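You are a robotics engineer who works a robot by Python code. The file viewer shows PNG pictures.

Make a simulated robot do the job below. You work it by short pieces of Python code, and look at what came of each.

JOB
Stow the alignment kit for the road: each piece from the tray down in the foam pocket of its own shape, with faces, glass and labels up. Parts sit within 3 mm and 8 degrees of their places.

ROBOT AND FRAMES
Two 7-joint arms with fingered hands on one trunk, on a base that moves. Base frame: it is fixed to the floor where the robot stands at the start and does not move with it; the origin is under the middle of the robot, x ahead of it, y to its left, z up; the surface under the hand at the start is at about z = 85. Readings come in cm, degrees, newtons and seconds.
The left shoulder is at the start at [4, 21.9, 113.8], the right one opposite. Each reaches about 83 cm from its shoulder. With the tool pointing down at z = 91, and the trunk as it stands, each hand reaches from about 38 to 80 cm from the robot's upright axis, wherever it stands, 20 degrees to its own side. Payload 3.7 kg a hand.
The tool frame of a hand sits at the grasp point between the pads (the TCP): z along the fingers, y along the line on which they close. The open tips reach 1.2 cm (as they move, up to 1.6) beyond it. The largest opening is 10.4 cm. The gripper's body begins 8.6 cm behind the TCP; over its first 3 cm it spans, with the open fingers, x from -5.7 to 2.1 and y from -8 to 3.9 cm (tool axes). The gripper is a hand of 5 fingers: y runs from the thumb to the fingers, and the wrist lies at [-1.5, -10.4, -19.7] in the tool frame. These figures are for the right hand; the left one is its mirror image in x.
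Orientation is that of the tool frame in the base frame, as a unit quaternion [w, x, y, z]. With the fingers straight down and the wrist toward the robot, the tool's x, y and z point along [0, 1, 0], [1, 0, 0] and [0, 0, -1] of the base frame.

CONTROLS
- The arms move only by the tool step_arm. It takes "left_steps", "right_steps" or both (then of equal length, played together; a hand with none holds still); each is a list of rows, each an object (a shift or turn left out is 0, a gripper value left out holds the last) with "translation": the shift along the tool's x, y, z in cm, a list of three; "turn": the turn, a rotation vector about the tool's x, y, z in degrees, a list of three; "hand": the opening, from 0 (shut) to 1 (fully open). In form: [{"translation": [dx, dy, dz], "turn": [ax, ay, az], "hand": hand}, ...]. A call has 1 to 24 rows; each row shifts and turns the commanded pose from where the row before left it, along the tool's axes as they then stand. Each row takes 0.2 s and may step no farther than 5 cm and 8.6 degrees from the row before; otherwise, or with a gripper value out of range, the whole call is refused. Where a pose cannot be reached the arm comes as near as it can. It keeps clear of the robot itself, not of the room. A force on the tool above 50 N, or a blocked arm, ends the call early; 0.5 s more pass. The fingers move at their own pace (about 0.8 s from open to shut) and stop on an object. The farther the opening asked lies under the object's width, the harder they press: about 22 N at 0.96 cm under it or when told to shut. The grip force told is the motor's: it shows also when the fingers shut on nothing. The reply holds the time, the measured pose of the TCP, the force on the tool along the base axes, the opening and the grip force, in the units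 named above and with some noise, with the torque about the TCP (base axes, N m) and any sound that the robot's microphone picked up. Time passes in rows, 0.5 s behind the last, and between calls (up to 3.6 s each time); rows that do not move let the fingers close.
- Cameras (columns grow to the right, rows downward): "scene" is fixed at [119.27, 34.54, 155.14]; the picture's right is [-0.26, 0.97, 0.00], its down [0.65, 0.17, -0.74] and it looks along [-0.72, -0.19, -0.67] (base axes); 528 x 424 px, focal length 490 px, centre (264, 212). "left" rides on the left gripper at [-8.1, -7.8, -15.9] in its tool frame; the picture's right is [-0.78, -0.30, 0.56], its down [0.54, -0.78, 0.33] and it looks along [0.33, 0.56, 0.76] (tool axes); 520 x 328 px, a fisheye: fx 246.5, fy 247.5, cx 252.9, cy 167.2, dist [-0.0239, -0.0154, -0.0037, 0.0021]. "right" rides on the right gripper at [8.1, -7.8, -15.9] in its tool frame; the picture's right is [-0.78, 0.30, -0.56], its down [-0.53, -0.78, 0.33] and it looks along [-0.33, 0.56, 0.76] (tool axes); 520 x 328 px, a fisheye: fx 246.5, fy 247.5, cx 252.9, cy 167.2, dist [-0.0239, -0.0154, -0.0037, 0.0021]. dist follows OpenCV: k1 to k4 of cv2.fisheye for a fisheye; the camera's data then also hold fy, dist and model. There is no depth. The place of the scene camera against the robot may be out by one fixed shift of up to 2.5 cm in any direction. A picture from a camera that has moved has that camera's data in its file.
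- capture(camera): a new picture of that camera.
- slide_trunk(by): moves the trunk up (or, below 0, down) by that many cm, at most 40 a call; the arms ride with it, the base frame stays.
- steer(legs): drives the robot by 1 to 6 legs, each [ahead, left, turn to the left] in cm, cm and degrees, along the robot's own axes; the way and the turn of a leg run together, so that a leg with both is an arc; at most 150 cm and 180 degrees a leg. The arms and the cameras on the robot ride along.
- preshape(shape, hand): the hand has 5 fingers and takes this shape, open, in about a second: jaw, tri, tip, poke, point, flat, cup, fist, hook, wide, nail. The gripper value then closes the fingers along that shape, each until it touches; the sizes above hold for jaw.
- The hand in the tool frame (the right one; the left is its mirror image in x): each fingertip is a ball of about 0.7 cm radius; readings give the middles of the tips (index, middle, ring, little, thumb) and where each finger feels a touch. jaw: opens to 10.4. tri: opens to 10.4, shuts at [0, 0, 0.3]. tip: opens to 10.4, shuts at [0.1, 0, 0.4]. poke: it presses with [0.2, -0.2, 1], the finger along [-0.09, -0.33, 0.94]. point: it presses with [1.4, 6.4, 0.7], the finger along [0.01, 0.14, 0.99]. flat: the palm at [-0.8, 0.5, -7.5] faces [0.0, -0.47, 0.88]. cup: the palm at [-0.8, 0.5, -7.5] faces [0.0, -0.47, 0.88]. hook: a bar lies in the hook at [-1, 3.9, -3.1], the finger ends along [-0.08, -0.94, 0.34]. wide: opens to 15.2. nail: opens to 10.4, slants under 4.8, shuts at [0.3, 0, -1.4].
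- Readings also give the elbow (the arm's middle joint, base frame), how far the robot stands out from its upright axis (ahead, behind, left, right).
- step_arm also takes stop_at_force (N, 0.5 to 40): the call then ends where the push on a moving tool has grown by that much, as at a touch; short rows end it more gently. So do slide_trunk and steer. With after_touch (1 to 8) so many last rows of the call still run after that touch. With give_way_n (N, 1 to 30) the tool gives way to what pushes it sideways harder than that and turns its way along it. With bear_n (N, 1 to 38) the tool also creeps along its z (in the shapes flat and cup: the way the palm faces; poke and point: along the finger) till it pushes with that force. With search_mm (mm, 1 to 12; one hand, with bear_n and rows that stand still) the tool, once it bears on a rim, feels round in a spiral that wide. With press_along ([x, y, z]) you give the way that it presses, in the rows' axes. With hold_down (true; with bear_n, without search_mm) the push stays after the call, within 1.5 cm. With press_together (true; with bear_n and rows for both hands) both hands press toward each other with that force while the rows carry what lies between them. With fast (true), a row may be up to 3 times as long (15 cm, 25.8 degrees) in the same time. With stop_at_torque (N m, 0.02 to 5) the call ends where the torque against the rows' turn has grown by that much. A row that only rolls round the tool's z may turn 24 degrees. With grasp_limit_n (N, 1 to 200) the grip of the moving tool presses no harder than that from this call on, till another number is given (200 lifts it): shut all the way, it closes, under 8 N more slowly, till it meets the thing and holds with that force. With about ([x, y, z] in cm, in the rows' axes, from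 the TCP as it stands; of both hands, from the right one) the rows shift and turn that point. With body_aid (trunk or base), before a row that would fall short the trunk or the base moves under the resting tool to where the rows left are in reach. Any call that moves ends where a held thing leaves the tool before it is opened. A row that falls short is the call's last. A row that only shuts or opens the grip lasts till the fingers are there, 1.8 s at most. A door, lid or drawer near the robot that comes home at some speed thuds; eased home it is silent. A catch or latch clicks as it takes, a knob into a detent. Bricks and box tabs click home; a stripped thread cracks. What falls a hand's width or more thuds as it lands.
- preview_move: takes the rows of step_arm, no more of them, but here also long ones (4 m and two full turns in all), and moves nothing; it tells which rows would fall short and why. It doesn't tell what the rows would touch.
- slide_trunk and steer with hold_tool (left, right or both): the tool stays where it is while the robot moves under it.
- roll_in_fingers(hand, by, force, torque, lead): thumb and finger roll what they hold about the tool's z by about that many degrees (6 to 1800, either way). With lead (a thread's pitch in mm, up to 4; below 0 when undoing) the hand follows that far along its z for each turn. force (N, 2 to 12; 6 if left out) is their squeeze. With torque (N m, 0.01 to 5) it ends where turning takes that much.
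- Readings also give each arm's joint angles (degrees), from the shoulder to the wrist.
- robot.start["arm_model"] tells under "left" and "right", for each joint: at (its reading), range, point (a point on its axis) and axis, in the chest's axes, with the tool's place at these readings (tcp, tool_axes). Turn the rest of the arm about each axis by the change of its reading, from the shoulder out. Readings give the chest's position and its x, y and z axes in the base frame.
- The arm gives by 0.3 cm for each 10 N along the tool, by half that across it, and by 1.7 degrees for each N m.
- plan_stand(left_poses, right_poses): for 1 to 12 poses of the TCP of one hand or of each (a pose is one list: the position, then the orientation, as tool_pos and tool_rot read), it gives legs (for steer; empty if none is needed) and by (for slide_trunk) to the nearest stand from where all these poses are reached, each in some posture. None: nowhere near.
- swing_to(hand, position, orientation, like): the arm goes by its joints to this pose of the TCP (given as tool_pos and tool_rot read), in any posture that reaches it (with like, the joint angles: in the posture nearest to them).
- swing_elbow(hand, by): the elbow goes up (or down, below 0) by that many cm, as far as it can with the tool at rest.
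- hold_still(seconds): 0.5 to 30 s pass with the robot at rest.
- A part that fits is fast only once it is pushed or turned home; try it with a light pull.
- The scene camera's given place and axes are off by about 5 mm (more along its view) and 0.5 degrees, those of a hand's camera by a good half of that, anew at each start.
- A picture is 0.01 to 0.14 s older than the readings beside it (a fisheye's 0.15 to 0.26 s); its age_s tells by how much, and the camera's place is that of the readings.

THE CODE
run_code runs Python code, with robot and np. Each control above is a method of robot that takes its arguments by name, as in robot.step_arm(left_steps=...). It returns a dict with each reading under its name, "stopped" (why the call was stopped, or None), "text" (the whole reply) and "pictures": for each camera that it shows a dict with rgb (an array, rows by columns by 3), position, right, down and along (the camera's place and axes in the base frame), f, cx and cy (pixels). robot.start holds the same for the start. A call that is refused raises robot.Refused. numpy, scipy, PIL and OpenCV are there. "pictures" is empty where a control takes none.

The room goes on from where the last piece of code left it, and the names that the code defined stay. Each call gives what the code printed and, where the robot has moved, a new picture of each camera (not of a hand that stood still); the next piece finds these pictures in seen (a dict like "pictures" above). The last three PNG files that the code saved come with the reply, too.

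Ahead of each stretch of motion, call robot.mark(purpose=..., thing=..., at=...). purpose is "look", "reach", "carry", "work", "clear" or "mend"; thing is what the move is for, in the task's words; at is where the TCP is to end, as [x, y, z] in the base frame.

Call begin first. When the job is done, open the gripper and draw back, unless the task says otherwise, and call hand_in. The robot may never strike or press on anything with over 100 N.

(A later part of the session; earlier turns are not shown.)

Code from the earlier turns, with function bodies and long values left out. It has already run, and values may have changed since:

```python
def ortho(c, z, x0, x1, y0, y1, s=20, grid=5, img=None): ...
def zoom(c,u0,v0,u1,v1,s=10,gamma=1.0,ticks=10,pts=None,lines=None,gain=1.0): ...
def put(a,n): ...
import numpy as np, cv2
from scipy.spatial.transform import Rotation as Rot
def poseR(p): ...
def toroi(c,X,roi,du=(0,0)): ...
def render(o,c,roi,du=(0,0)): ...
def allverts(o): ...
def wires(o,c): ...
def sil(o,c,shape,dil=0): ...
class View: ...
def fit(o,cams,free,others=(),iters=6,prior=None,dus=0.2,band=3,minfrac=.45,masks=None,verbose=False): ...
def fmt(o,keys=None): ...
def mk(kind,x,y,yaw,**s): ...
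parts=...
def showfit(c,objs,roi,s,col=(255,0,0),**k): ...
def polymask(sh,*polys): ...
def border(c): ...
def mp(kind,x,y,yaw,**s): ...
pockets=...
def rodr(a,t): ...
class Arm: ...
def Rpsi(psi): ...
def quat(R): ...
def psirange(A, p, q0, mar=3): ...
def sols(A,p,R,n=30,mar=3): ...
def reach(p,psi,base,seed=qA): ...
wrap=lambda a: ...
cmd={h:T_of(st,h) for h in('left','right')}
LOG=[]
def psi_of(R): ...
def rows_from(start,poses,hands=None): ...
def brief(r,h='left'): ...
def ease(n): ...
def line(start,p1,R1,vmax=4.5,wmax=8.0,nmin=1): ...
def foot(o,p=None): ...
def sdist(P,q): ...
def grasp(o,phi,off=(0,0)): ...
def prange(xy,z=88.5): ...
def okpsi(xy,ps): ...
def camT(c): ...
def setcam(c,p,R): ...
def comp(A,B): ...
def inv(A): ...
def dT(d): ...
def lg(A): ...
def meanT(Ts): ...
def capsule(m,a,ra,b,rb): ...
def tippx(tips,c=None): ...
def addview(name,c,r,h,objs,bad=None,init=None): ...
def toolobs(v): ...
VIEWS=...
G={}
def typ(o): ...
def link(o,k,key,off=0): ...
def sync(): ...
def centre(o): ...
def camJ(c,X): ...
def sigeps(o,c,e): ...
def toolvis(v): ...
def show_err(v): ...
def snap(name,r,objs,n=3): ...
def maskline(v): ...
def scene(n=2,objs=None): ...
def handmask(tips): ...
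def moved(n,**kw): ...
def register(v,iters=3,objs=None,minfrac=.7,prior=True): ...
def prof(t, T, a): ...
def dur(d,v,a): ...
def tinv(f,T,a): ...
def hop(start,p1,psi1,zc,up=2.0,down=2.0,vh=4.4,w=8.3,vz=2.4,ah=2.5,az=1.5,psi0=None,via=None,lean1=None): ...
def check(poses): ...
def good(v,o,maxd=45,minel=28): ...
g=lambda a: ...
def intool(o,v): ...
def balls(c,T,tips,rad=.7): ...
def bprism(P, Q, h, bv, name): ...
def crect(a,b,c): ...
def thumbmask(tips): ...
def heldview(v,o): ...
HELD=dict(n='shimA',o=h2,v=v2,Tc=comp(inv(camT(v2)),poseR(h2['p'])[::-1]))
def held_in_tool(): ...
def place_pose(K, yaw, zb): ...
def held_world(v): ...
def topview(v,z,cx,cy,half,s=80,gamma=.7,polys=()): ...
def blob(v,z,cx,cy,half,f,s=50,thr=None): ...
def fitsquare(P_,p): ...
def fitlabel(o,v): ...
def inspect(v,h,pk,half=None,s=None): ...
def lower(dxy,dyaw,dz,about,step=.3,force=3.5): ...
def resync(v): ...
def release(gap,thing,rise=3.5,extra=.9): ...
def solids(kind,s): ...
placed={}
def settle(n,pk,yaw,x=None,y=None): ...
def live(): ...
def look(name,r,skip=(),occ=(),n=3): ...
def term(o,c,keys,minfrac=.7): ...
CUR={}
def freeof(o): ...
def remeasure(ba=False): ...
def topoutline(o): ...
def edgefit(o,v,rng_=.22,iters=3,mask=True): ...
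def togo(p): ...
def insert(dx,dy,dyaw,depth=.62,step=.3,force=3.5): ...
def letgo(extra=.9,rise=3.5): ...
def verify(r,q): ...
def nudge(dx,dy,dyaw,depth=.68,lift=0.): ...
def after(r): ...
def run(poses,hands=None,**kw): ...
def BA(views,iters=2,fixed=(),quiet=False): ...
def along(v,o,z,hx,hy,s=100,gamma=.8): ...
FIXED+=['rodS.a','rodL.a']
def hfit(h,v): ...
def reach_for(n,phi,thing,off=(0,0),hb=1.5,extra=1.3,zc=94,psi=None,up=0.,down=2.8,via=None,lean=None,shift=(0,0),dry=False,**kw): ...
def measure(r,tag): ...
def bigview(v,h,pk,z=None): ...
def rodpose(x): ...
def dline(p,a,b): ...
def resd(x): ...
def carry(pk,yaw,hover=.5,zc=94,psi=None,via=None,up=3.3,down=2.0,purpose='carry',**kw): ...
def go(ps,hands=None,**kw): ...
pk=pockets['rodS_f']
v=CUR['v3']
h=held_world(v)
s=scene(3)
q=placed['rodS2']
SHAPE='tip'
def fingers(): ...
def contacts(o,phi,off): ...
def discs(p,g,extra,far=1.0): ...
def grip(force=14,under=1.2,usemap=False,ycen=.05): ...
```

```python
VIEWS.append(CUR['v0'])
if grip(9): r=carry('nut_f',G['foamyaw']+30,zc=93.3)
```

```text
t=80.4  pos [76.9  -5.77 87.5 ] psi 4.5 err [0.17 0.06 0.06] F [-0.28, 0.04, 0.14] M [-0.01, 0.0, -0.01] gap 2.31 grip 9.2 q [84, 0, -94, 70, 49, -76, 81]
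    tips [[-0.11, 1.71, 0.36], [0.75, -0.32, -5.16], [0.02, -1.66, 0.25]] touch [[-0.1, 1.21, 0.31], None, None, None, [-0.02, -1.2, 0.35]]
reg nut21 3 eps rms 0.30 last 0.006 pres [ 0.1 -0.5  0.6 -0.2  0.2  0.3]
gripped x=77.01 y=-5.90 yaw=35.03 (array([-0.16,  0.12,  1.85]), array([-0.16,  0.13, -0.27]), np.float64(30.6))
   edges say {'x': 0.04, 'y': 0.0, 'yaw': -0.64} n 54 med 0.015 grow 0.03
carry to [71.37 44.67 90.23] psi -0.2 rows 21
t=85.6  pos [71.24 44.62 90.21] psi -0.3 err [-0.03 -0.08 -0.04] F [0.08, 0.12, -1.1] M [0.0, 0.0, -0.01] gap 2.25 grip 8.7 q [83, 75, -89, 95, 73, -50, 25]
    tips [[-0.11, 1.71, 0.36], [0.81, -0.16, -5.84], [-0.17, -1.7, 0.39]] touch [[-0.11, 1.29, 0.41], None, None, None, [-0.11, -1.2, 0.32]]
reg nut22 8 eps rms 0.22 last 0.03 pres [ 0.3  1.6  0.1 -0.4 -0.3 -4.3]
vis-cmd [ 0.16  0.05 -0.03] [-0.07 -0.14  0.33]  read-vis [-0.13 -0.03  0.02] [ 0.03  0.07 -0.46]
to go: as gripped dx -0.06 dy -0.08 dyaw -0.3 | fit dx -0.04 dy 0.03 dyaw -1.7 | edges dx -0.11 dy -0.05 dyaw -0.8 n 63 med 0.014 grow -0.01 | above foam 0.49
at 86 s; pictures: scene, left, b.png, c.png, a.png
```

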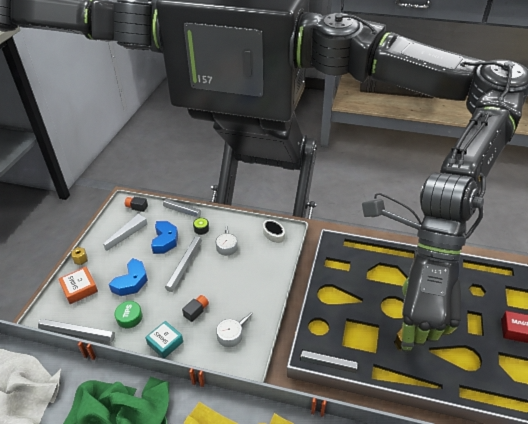

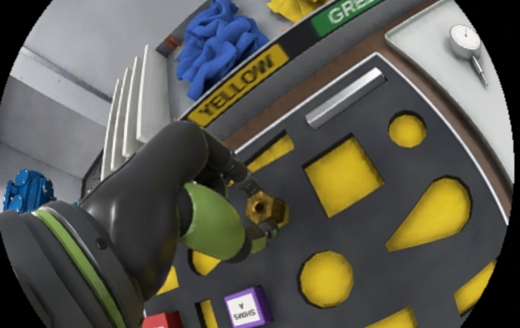

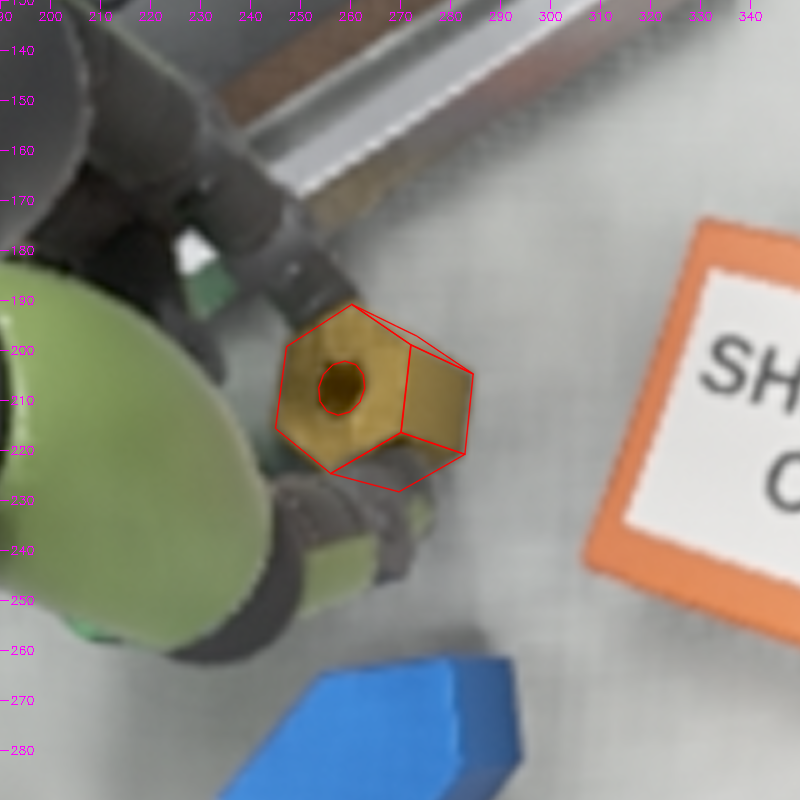

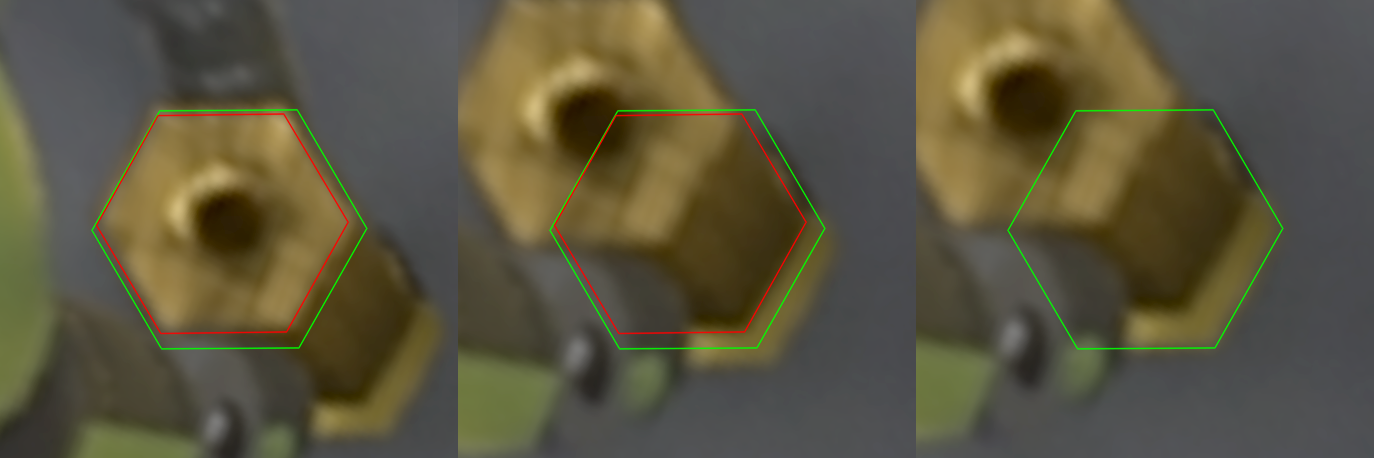

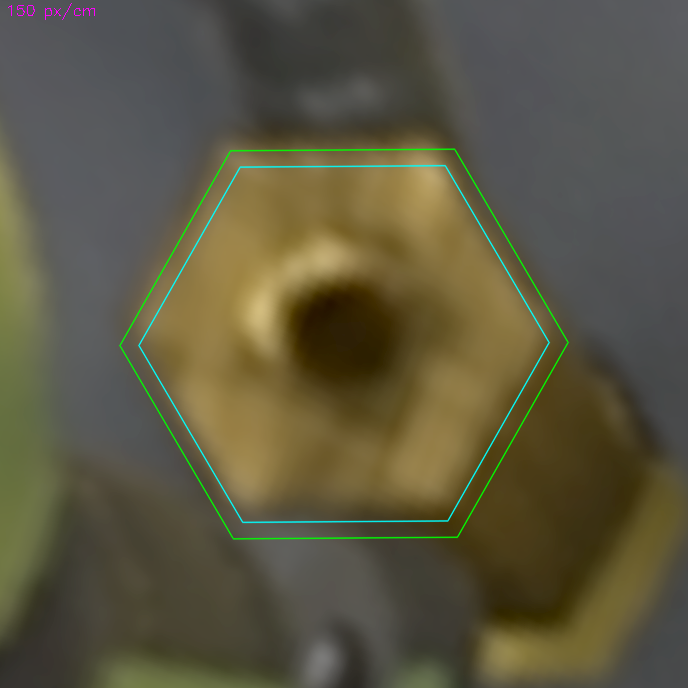

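```python
def put_in(dx,dy,dyaw,depth,need=None,extra=.9,rise=3.5,**kw):
    r=insert(dx,dy,dyaw,depth=depth,**kw); pe=CUR['pe']; K=pockets[CUR['pk']]['p']
    if CUR['dep']>(need or depth-.2) and np.hypot(pe['x']-K['x'],pe['y']-K['y'])<.22: return letgo(extra,rise)
    print('NOT RELEASED'); return r
r=put_in(-.13,-.06,-.8,.55)
```

```text
t=86.7  pos [71.11 44.53 89.25] psi -0.8 err [-0.03 -0.11  0.03] F [1.0, 0.7, -1.4] M [0.03, -0.04, 0.0] gap 2.25 grip 8.5 q [82, 75, -89, 95, 73, -49, 25]
    tips [[-0.11, 1.71, 0.36], [0.81, -0.16, -5.84], [-0.09, -1.76, 0.19]] touch [[-0.1, 1.26, 0.42], None, None, None, [-0.08, -1.06, 0.3]]
reg nut23 8 eps rms 0.15 last 0.016 pres [ 0.2  0.8 -2.  -0.6 -0.  -0.4]
vis-cmd [ 0.11 -0.    0.16] [-0.03  0.06  0.2 ]  read-vis [-0.06 -0.02 -0.17] [ 0.02  0.05 -0.06]
depth in pocket 0.36 | edges: dx 0.05 dy 0.08 dyaw 0.6 n 64 med 0.015 grow 0.01
t=88.7  pos [70.95 44.71 92.82] psi -0.8 err [-0.19  0.07  0.1 ] F [0.3, 0.0, -0.9] M [-0.01, 0.02, 0.05] gap 3.53 grip 0.0 q [87, 76, -89, 96, 75, -53, 24]
reg in_nut24 9 eps rms 0.17 last 0.002 pres [-0.7  0.8 -1.  -0.1  0.3 -0.2]
after release: dx 0.07 dy 0.02 dyaw -1.1 n 66 med 0.010 grow 0.02
at 89 s; pictures: scene, left, c.png, b.png
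```

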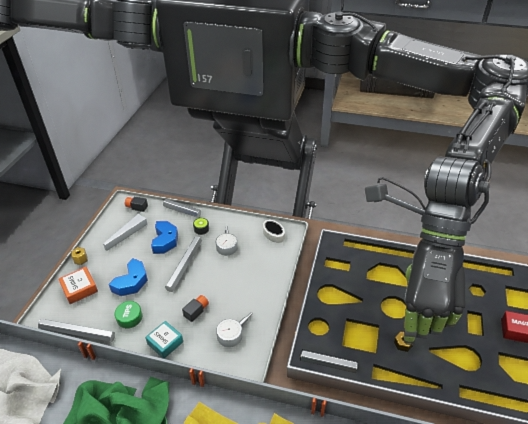

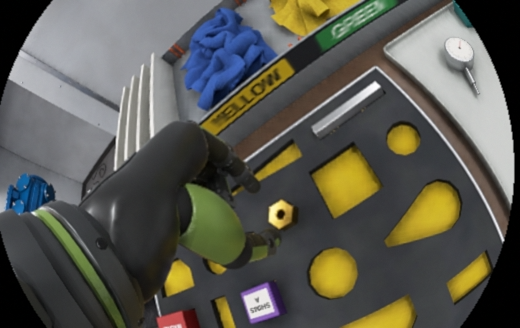

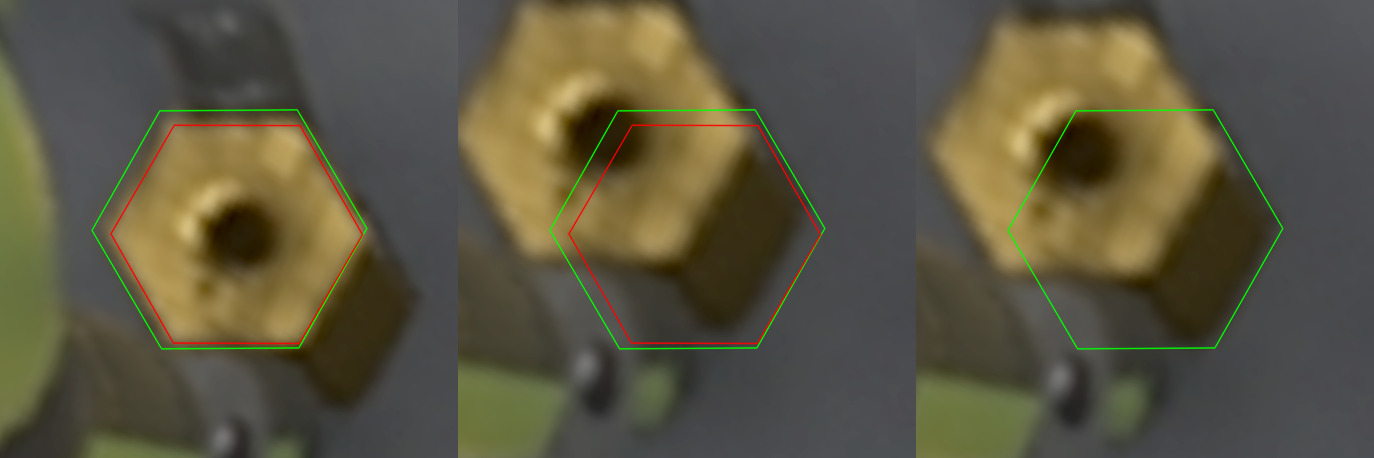

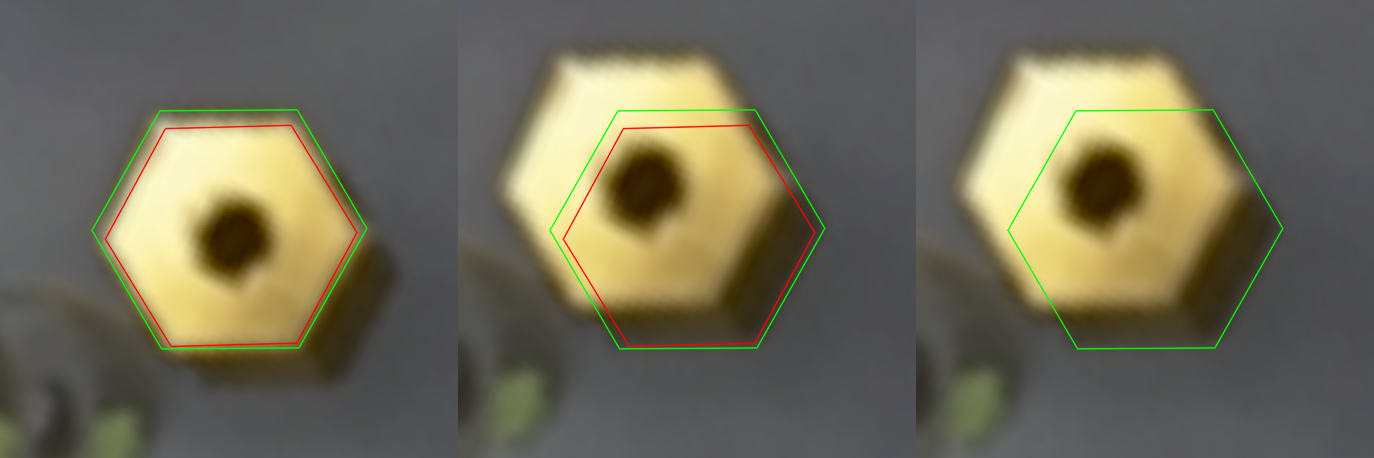

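```python
def keep(v,q=None):
    if q is not None and q['kind']!='rod':
        v['objs'].append(q); v['occ']=[o for o in v['occ'] if o is not q]
    VIEWS.append(v)
keep(CUR['v4'],placed['nut2'])
def lower(dxy,dyaw,dz,about,step=.3,force=3.5):
    p0,R0_=cmd['left']; Rz=Rot.from_euler('z',dyaw,degrees=True).as_matrix(); ab=np.r_[about,p0[2]]
    p1=ab+Rz@(p0-ab)+np.r_[dxy,0]; n=int(np.ceil(dz/step)); R1_=Rz@R0_
    zs=np.linspace(0,dz,n+1)[1:]; ps=[(p1-[0,0,z],R1_) for z in zs]
    if np.linalg.norm(dxy)>.15 or abs(dyaw)>1.5: ps=[(p1,R1_)]+ps
    ps+=ps[-1:]*2
    return run(ps,stop_at_force=force)
OFF=np.array([.12,0,-.02])
r=reach_for('nut1',-30,'brass nut',hb=1.55,extra=1.2,zc=93)
```

```text
nut1 w 2.36 psi 4.9 [ 66.79 -15.83  87.42] clear [(1.1, 'shimC'), (2.5, 'wedge')] rows 21
t=93.6  pos [ 66.75 -15.91  87.21] psi 5.2 err [ 0.08 -0.08 -0.23] F [0.11, 0.11, -0.1] M [0.0, 0.0, 0.0] gap 3.68 grip 0.1 q [81, -14, -93, 72, 44, -89, 94]
reg nut10 0 eps rms -1.00 last 0.0 pres [-0.  0.  0. -0. -0. -0.]
vis-cmd [ 0.08 -0.07 -0.21] [-0.08 -0.18  0.3 ]  read-vis [0. 0. 0.] [ 0.  0. -0.]
map x=66.79 y=-15.83 yaw=34.89 | seen x=66.84 y=-15.84 yaw=31.40 (array([0.05, 0.09, 1.72]), array([ 0.05,  0.09, -0.39]), np.float64(26.2))
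at 94 s; pictures: scene, left, a.png
```

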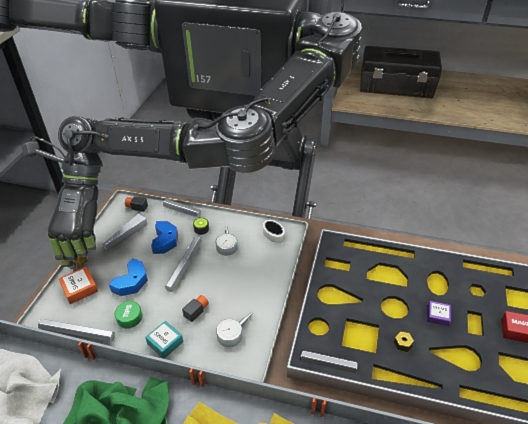

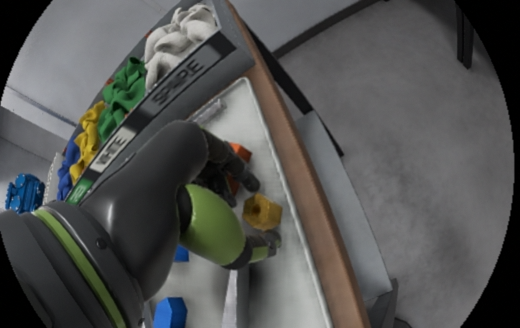

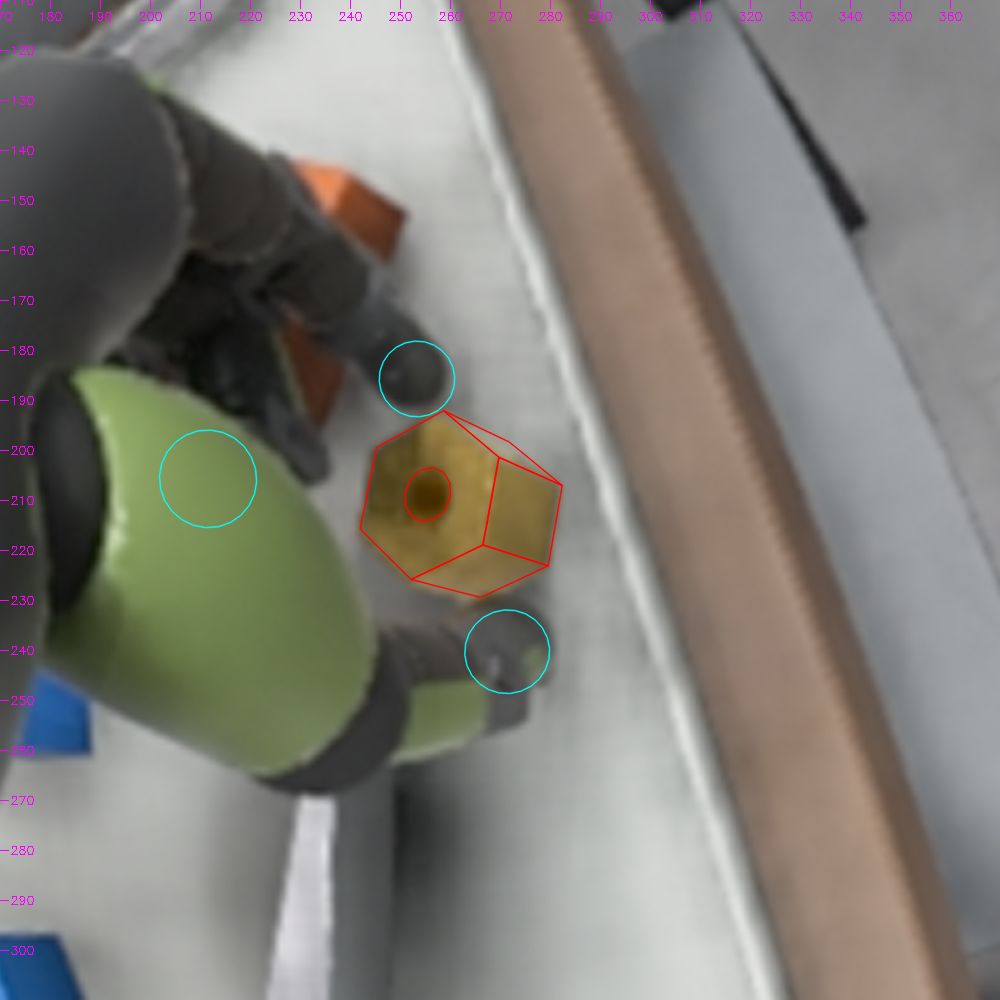

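```python
CUR['h0']['p']['yaw']=34
if grip(9): r=carry('nut_n',G['foamyaw']-30,zc=93.3,via=(3,0))
```

```text
t=94.7  pos [ 66.73 -15.94  87.22] psi 5.1 err [ 0.06 -0.11 -0.22] F [0.06, 0.19, -0.05] M [0.01, 0.02, 0.0] gap 2.24 grip 9.1 q [81, -14, -93, 72, 44, -89, 94]
    tips [[-0.16, 1.69, 0.41], [0.98, -0.3, -5.37], [-0.06, -1.78, 0.31]] touch [[-0.12, 1.18, 0.32], None, None, None, [0.06, -1.2, 0.26]]
reg nut11 0 eps rms -1.00 last 0.0 pres [-0.  0.  0.  0. -0.  0.]
gripped x=66.85 y=-15.93 yaw=33.06 (array([-0.01,  0.12,  1.73]), array([-0.01,  0.12, -0.38]), np.float64(27.9))
   edges say {'x': 0.01, 'y': 0.02, 'yaw': -0.62} n 65 med 0.020 grow 0.04
carry to [57.18 56.37 90.12] psi -57.5 rows 28
t=98.2  pos [64.32 25.02 93.17] psi -30.4 err [ 0.14 -0.04 -0.13] F [0.0, 0.0, -0.1] M [0.01, -0.03, -0.01] gap 2.19 grip 9.3 q [82, 70, -82, 120, 74, -56, 24]
    tips [[-0.11, 1.63, 0.4], [0.9, -0.17, -5.96], [-0.06, -1.78, 0.31]] touch [[-0.05, 1.24, 0.31], None, None, None, [0.1, -1.19, 0.25]]
t=101.6  pos [56.89 56.25 89.98] psi -57.1 err [-0.17 -0.12 -0.16] F [0.08, -0.12, -0.74] M [-0.01, 0.04, -0.03] gap 2.19 grip 9.2 q [70, 89, -78, 72, 129, -74, -82]
    tips [[-0.11, 1.63, 0.4], [0.9, -0.17, -5.96], [-0.06, -1.78, 0.31]] touch [[-0.03, 1.14, 0.38], None, None, None, [0.01, -1.22, 0.23]]
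reg nut12 9 eps rms 0.14 last 0.003 pres [ 0.8 -2.3 -0.8  0.8  0.1 -0.1]
vis-cmd [-0.14  0.19 -0.12] [ 0.01 -0.09  0.31]  read-vis [ 0.05 -0.19 -0.06] [-0.07 -0.03 -0.01]
to go: as gripped dx 0.25 dy -0.19 dyaw -0.3 | fit dx 0.33 dy -0.27 dyaw 2.1 | edges dx 0.26 dy -0.22 dyaw -0.5 n 64 med 0.010 grow 0.01 | above foam 0.40
at 102 s; pictures: scene, left, b.png, c.png, a.png
```

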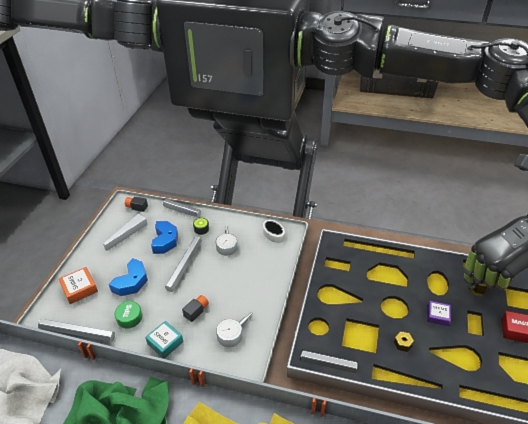

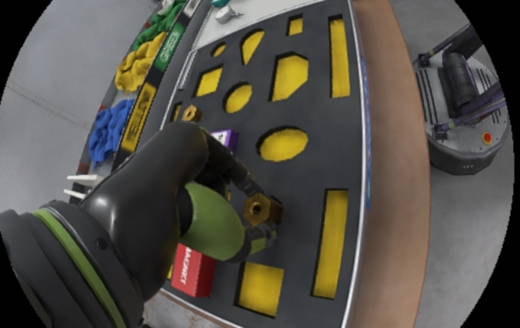

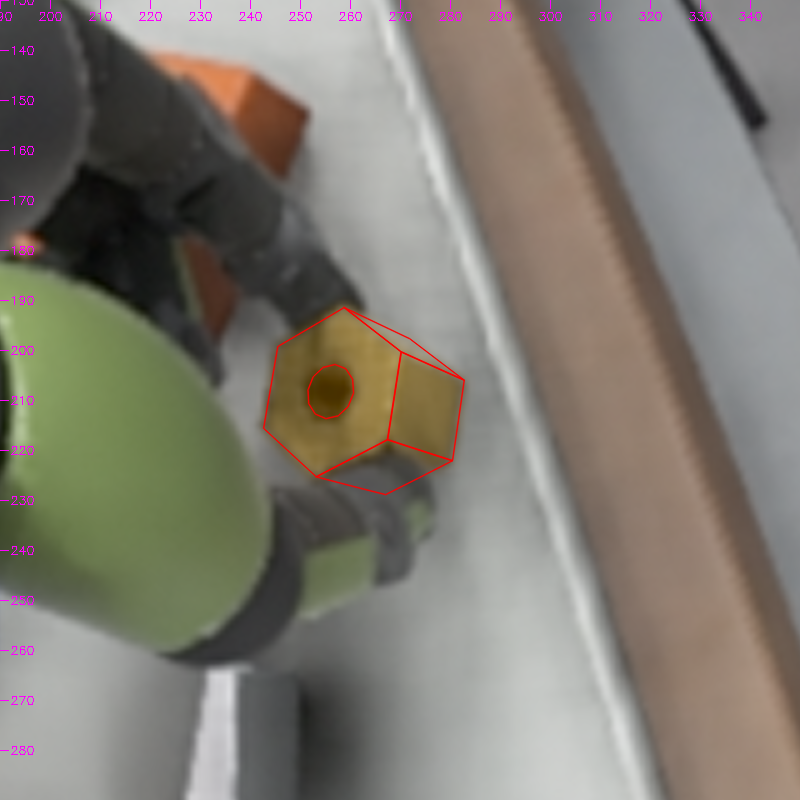

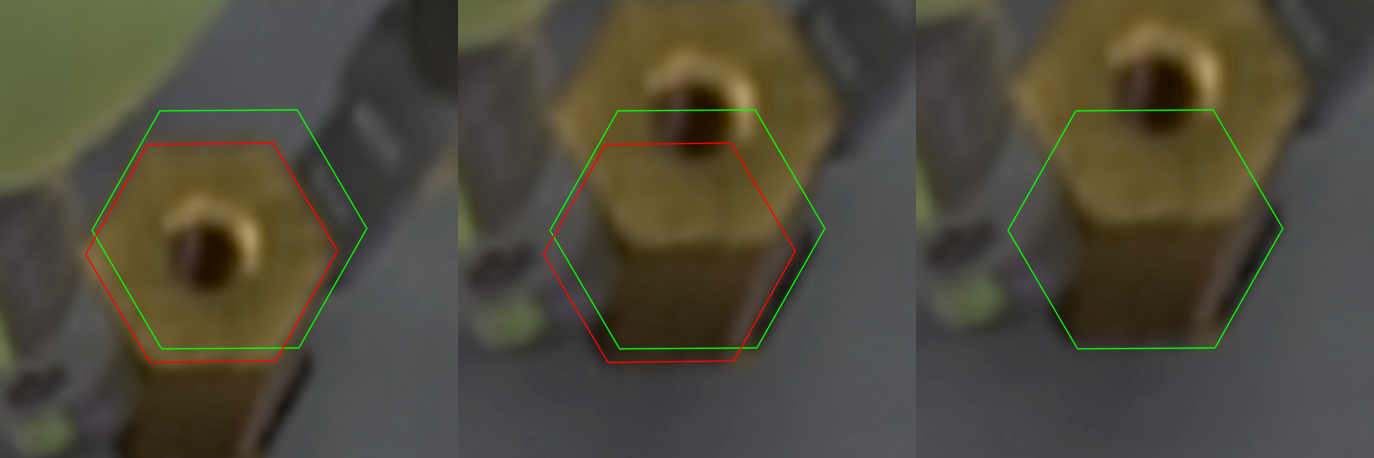

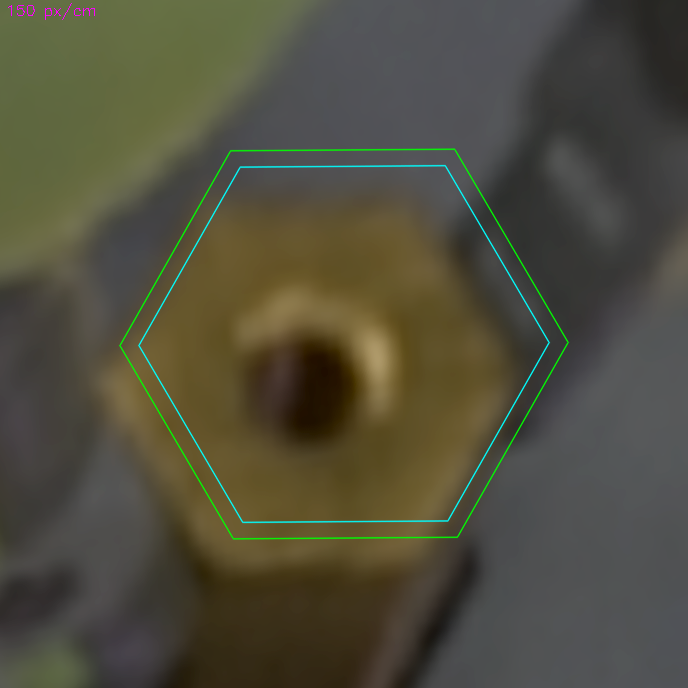

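```python
r=put_in(.26,-.22,-.4,.47,need=.28)
```

```text
t=103.0  pos [57.12 56.15 89.21] psi -57.7 err [-0.2   0.01 -0.05] F [-0.77, 0.72, -0.68] M [0.03, -0.01, 0.02] gap 2.19 grip 8.6 q [70, 88, -78, 72, 129, -74, -82]
    tips [[-0.09, 1.55, 0.34], [0.9, -0.17, -5.96], [-0.08, -1.8, 0.28]] touch [[-0.02, 1.23, 0.35], None, None, None, [-0.13, -1.33, 0.22]]
reg nut13 9 eps rms 0.11 last 0.004 pres [ 1.4 -0.2 -0.2  0.5  0.2 -0.6]
vis-cmd [-0.11  0.09 -0.04] [0.03 0.03 0.23]  read-vis [-0.09 -0.08 -0.01] [-0.05 -0.02 -0.06]
depth in pocket 0.40 | edges: dx 0.03 dy 0.09 dyaw -1.0 n 63 med 0.011 grow 0.01
t=105.2  pos [57.21 56.01 92.65] psi -57.7 err [-0.11 -0.13 -0.11] F [0.3, 0.0, 0.3] M [0.03, 0.03, -0.02] gap 3.39 grip 0.3 q [72, 89, -75, 73, 127, -78, -79]
reg in_nut14 10 eps rms 0.11 last 0.004 pres [ 0.6 -1.6 -0.1  0.7  0.4 -0.5]
after release: dx -0.01 dy 0.08 dyaw 0.3 n 54 med 0.011 grow 0.04
at 105 s; pictures: scene, left, c.png, b.png
```

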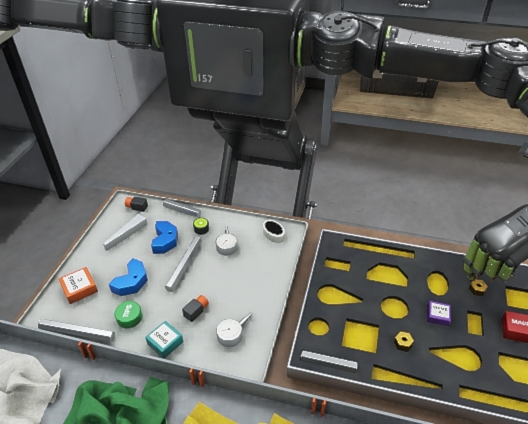

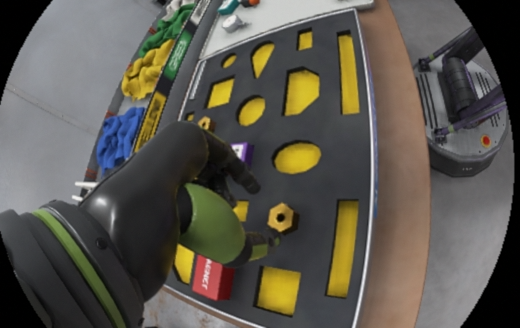

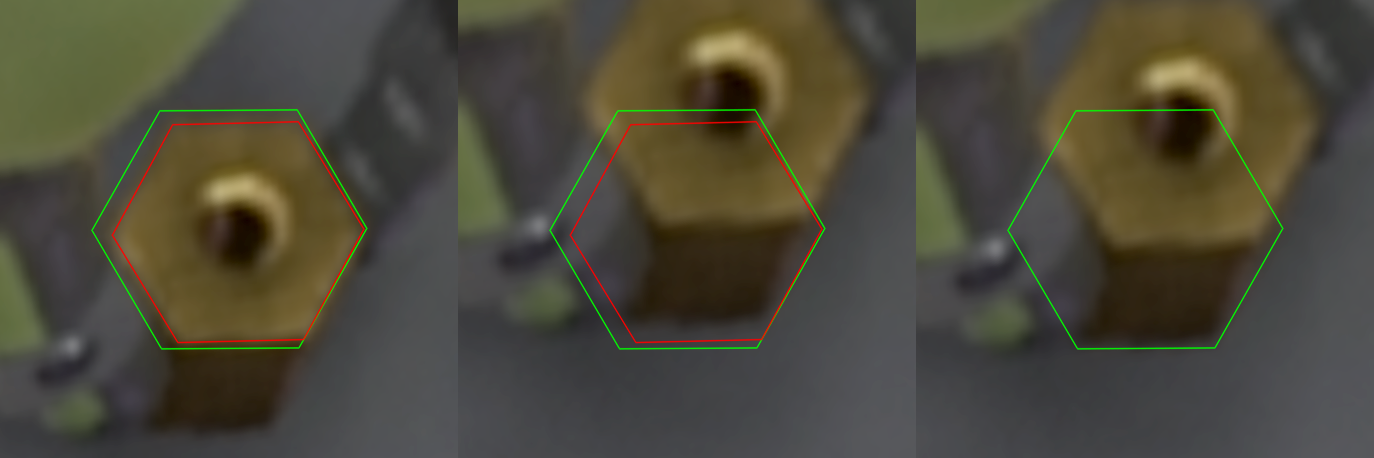

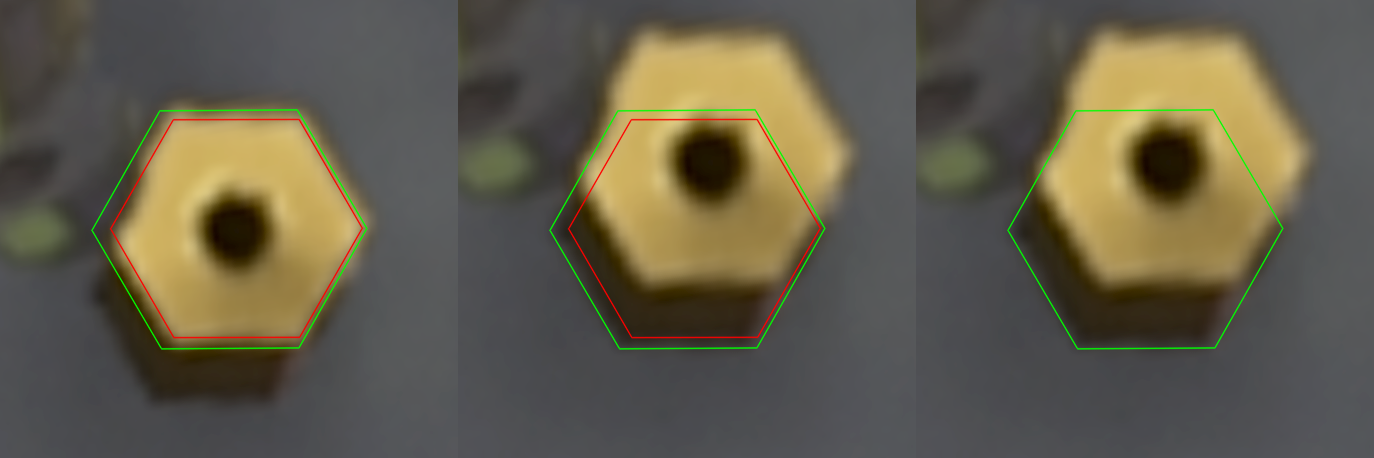

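```python
keep(CUR['v4'],placed['nut1']); BA(VIEWS,1,FIXED,quiet=True)
def hop(start,p1,psi1,zc,up=2.0,down=2.0,vh=4.4,w=8.3,vz=2.4,ah=2.5,az=1.5,psi0=None,via=None,lean1=None,nmax=21):
    p0,R0_=start; a0=psi_of(R0_) if psi0 is None else psi0; p1=np.asarray(p1,float)
    l0=Rot.from_matrix(Rpsi(a0).T@R0_).as_rotvec(); l1=np.zeros(3) if lean1 is None else np.radians(lean1)
    zc=max(zc,p0[2],p1[2]); du=zc-p0[2]; dd=zc-p1[2]; dh=np.linalg.norm((p1-p0)[:2])*(1.08 if via is not None else 1); da=np.hypot(psi1-a0,np.degrees(np.linalg.norm(l1-l0)))
    for k in(1,1.15,1.3,1.45,1.6,1.8,2.0):
        Tu=dur(du,vz,az); Td=dur(dd,vz,az); ah_=ah*(1 if k==1 else 1.3); Th=max(dur(dh,vh*k,ah_),dur(da,w*k,ah_*.6))
        aa=ah_ if Th==dur(dh,vh*k,ah_) else min(ah_,max(ah_*.6,Th-da/(w*k)))
        t1=tinv(min(up/du,1),Tu,az) if du>1e-3 and up>0 else 0
        t2=t1+Th-(tinv(max(1-down/dd,0),Td,az) if dd>1e-3 else 0); t2=max(t2,Tu)
        T=max(t2+Td,t1+Th); n=int(np.ceil(T-.02))
        while True:
            t=np.arange(1,n+1)*T/n; f=prof(t-t1,Th,aa); z=p0[2]+du*prof(t,Tu,az)-dd*prof(t-t2,Td,az)
            xy=p0[:2]+f[:,None]*(p1-p0)[:2]
            if via is not None: xy=xy+(4*f*(1-f))[:,None]*np.asarray(via)
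            P_=[(np.r_[xy[i],z[i]],Rpsi(a0+f[i]*(psi1-a0))@Rot.from_rotvec(l0+(l1-l0)*f[i]).as_matrix()) for i in range(n)]
            rw=rows_from(start,P_)
            if max(np.linalg.norm(q['translation']) for q in rw)<4.95*k and max(np.linalg.norm(q['turn']) for q in rw)<8.55*k: break
            n+=1
        if n<=nmax: break
    return P_
def go(ps,hands=None,**kw):
    rw=rows_from(cmd['left'],ps)
    if max(np.linalg.norm(q['translation']) for q in rw)>4.99 or max(np.linalg.norm(q['turn']) for q in rw)>8.59: kw['fast']=True; print('(long rows)')
    if len(ps)<=24: return run(ps,hands,**kw)
    k=len(ps)//2; r=run(ps[:k],None if hands is None else hands[:k],**kw)
    if r['stopped']: return r
    return run(ps[k:],None if hands is None else hands[k:],**kw)
VN={k['name']:k for k in VIEWS}
for k in('L4','A0'):
    p,info=edgefit(parts['rodS1'],VN[k]); print(k,{a:round(p[a],2) for a in('x','y','yaw')},info)
print(fmt(parts['rodS1']))
put(np.hstack([ortho(VN[k],z,44,54,-10,6,s=40,grid=1) for k,z in(('A0',86.25),('S',86.25))]),'b.png')
OFF=np.array([.05,0,-.08])
r=reach_for('rodS1',180,'short rod',hb=1.1,extra=1.4,zc=93,via=(3,0),dry=True)
```

```text
iter 0 max step in_nut1.yaw 1.619 cam step 0.062 eps rms 0.193
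mountL [-0.09  0.22 -0.33 -0.1  -0.05 -0.1 ] [ -8.    -8.01 -16.19] sd [0.04 0.05 0.04 0.05 0.04 0.05]
{'ZT': (85.5, 0.04), 'ZF': (87.89, 0.03), 'dep': (0.78, 0.0), 'foamyaw': (0.43, 0.01)}
L4 {'x': np.float64(48.79), 'y': np.float64(-2.37), 'yaw': np.float64(80.38)} n 176 med 0.010 grow 0.02
A0 {'x': np.float64(48.78), 'y': np.float64(-2.39), 'yaw': np.float64(80.31)} n 166 med 0.011 grow -0.01
x=48.76 y=-2.33 z=85.50 yaw=80.29 a=8.47 b=1.76 h=1.52
rodS1 w 8.44 psi -99.7 [48.76 -2.33 86.96] clear [(0.9, 'level'), (1.8, 'clamp1')] rows 21
at 105 s; pictures: scene, b.png
```

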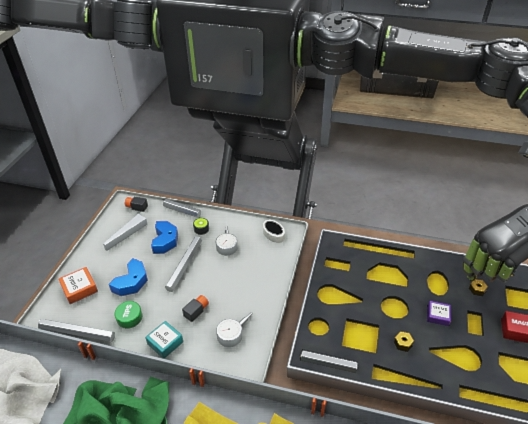

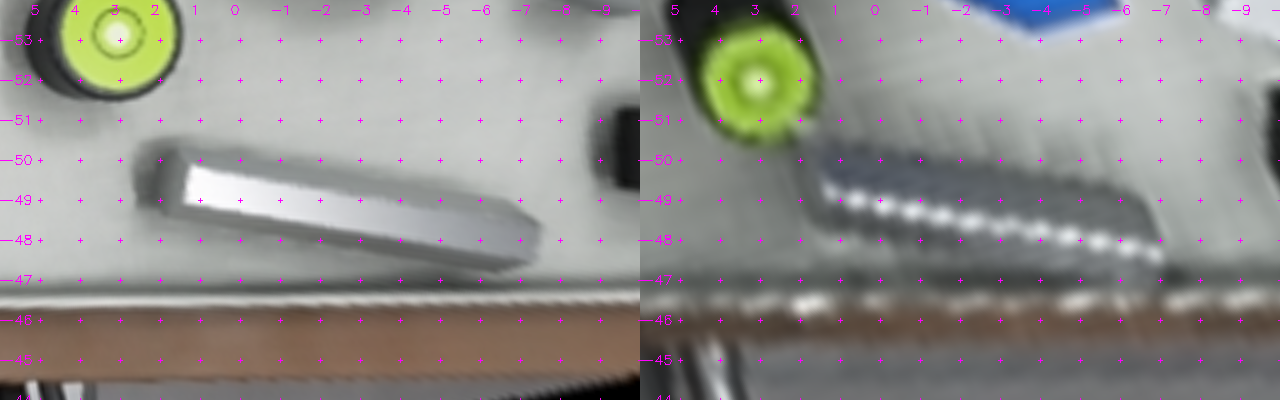

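```python
for k,x in dict(x=48.78,y=-2.37,yaw=80.33).items(): G['rodS1.'+k]=x
sync()
r=reach_for('rodS1',180,'short rod',hb=1.1,extra=1.4,zc=93,via=(3,0))
h=dict(kind='rod',p=dict(parts['rodS1']['p']),name='held'); v=CUR['v0']; print(intool(h,v),v['tips'])
put(zoom(v,200,120,340,310,6,gamma=.75,lines=wires(h,v)),'a.png')
```

```text
rodS1 w 8.44 psi -99.7 [48.78 -2.37 86.96] clear [(0.8, 'level'), (1.7, 'clamp1')] rows 21
t=110.2  pos [48.64 -2.35 87.27] psi -99.5 err [-0.09  0.02  0.23] F [0.14, 0.06, -0.13] M [-0.01, 0.01, 0.0] gap 9.93 grip 0.1 q [74, 28, -88, 120, 81, -56, -10]
reg rodS10 1 eps rms 0.01 last 0.002 pres [ 0.  -0.4  0.  -0.  -0.  -0. ]
vis-cmd [-0.    0.1   0.15] [ 0.17 -0.15  0.12]  read-vis [-0.01 -0.03  0.  ] [-0. -0. -0.]
   edges n 168 med 0.024 grow 0.02
map x=48.78 y=-2.37 yaw=80.33 | seen x=48.78 y=-2.41 yaw=80.88 (array([0.07, 0.13, 1.69]), array([0.07, 0.12, 0.17]), np.float64(180.4))
(array([0.06, 0.09, 1.69]), array([0.07, 0.09, 0.17]), np.float64(179.9)) [[0.01, 5.5, 0.38], [0.91, -0.47, -4.71], [2.48, -0.6, -5.6], [3.61, -0.89, -6.16], [0.01, -5.86, 0.17]]
at 110 s; pictures: scene, left, a.png
```

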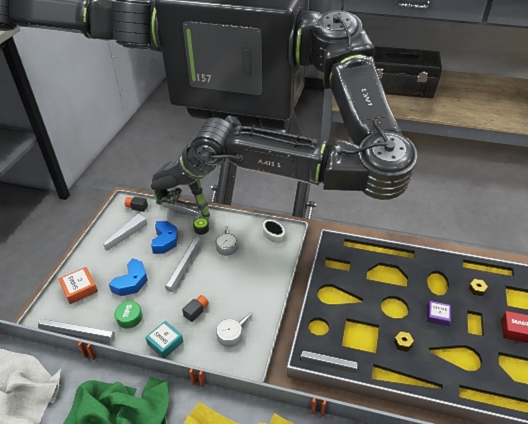

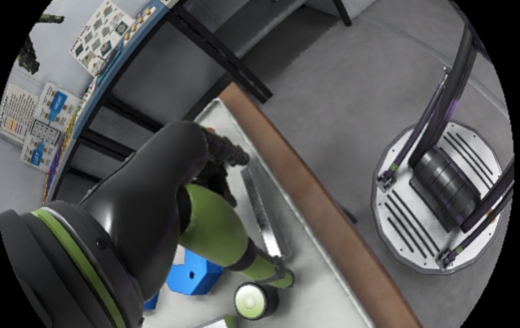

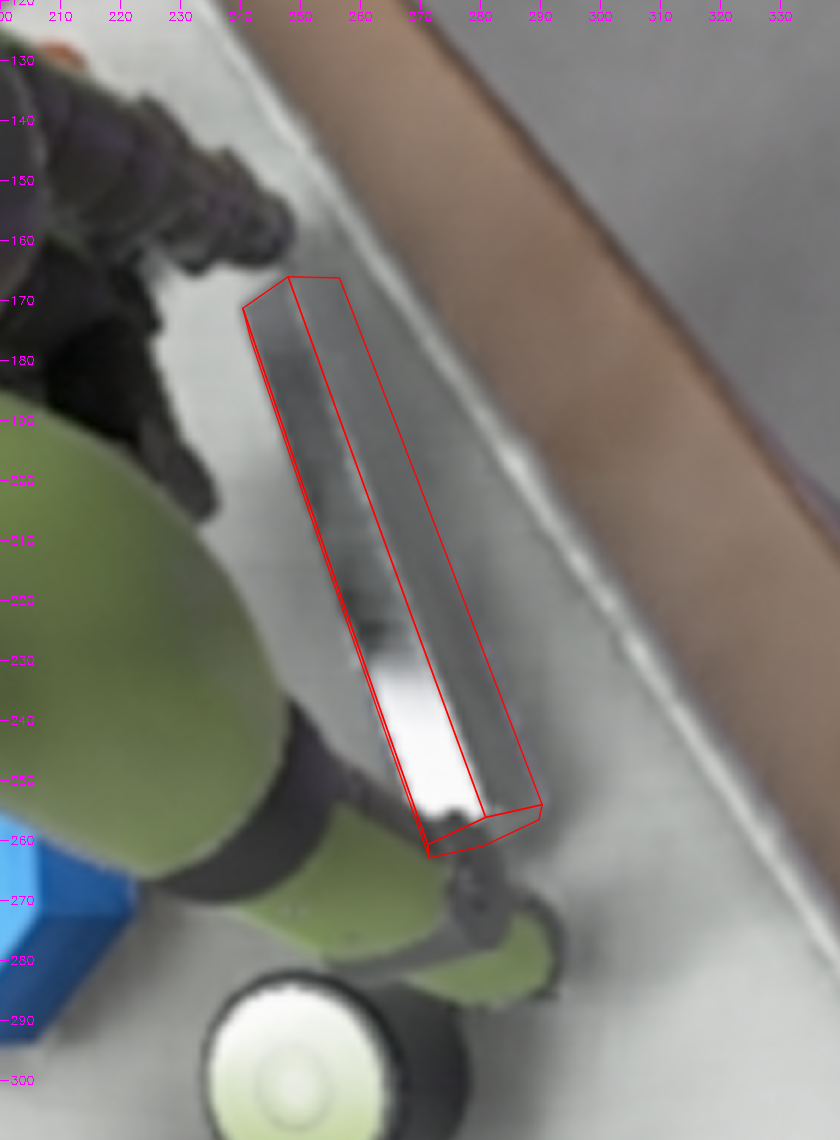

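```python
def grip(force=14,under=1.2,usemap=False,ycen=.05,d=None):
    n=CUR['n']; o=parts[n]; w=CUR['g']['w']; hv=max(0,(w-under)/10.2)
    if d is None: r=run([cmd['left']],[hv],grasp_limit_n=force)
    else:
        q=(cmd['left'][0]+np.array(d),cmd['left'][1]); r=run([q,q,q],[None,None,hv],grasp_limit_n=force)
    v=look(n+'1',r,skip=[o],occ=[o]); register(v,4); CUR['v1']=v; CUR['gap']=r['left_finger_gap']
    h=dict(kind=o['kind'],p=dict(o['p'] if usemap else CUR['h0']['p']),name='held')
    T=toolvis(v); R,t=poseR(h['p']); c=T[1].T@(t+R@np.r_[CUR['g']['cen'],0]-T[0]); tp=np.array(r['left_fingertips']); yc=((tp[0,1] if SHAPE=='tip' else (tp[0,1]+tp[1,1])/2)+tp[4,1])/2+ycen
    d=T[1][:,1]*(yc-c[1]); h['p']['x']+=d[0]; h['p']['y']+=d[1]
    if not usemap: hfit(h,v)
    print('gripped',fmt(h,('x','y','yaw')),intool(h,v)); HELD.update(n=n,o=h,v=v,Tc=comp(inv(camT(v)),poseR(h['p'])[::-1]))
    pe,info=edgefit(h,v); print('   edges say',{k:float(round(pe[k]-h['p'][k],2)) for k in('x','y','yaw')},info)
    put(zoom(v,190,130,350,290,5,gamma=.7,lines=wires(h,v)),'b.png')
    ok=r['left_gripper_force']>force*.6 and abs(r['left_finger_gap']-w)<.9
    if not ok: print('GRIP?')
    return ok
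CUR['h0']=h
ok=grip(10,usemap=True,ycen=.1,d=[0,-.05,-.25]); tc=LOG[-1]['left_touch']
OFF=np.array([-.1,.12,-.08])
if ok and tc[0] and tc[4]: r=carry('rodS_n',G['foamyaw']+90,hover=.6,zc=91.6,up=2.6,down=.9,vz=1.8,via=(2.5,0))
```

```text
t=111.7  pos [48.74 -2.4  86.69] psi -99.5 err [ 0.01  0.02 -0.1 ] F [-0.06, 0.38, 0.31] M [-0.03, -0.01, -0.01] gap 8.94 grip 9.7 q [74, 28, -88, 120, 81, -56, -10]
    tips [[0.04, 4.67, 0.49], [0.86, -0.43, -5.24], [-0.08, -4.99, 0.43]] touch [[-0.11, 4.09, -0.07], None, None, None, [-0.17, -4.44, -0.09]]
reg rodS11 1 eps rms 0.01 last 0.001 pres [ 0.5  0.1 -0.4  0.1  0.   0.1]
gripped x=48.79 y=-2.28 yaw=80.33 (array([-0.07, -0.06,  1.29]), array([-0.07, -0.07, -0.23]), np.float64(179.9))
   edges say {'x': 0.06, 'y': 0.12, 'yaw': 0.4} n 147 med 0.024 grow 0.01
carry to [51.44 58.27 89.78] psi -89.5 rows 24
t=117.2  pos [51.39 58.05 89.83] psi -89.5 err [-0.15 -0.1  -0.03] F [0.13, 0.1, -1.4] M [-0.01, 0.0, -0.01] gap 8.83 grip 10.1 q [64, 86, -70, 64, 125, -98, -112]
    tips [[0.04, 4.67, 0.49], [0.9, -0.13, -5.97], [0.04, -5.0, 0.35]] touch [[0.01, 4.1, 0.01], None, None, None, [-0.06, -4.38, -0.02]]
reg rodS12 3 eps rms 0.31 last 0.002 pres [ 0.5 -1.6  0.5  0.6  0.4  0.4]
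vis-cmd [-0.02  0.13  0.03] [-0.02 -0.04 -0.07]  read-vis [-0.04 -0.13  0.04] [-0.06  0.03  0.04]
to go: as gripped dx -0.08 dy -0.01 dyaw 0.1 | fit dx -0.14 dy -0.08 dyaw -0.7 | edges dx -0.17 dy -0.23 dyaw -0.1 n 155 med 0.013 grow 0.03 | above foam 0.71
at 117 s; pictures: scene, left, b.png, c.png, a.png
```

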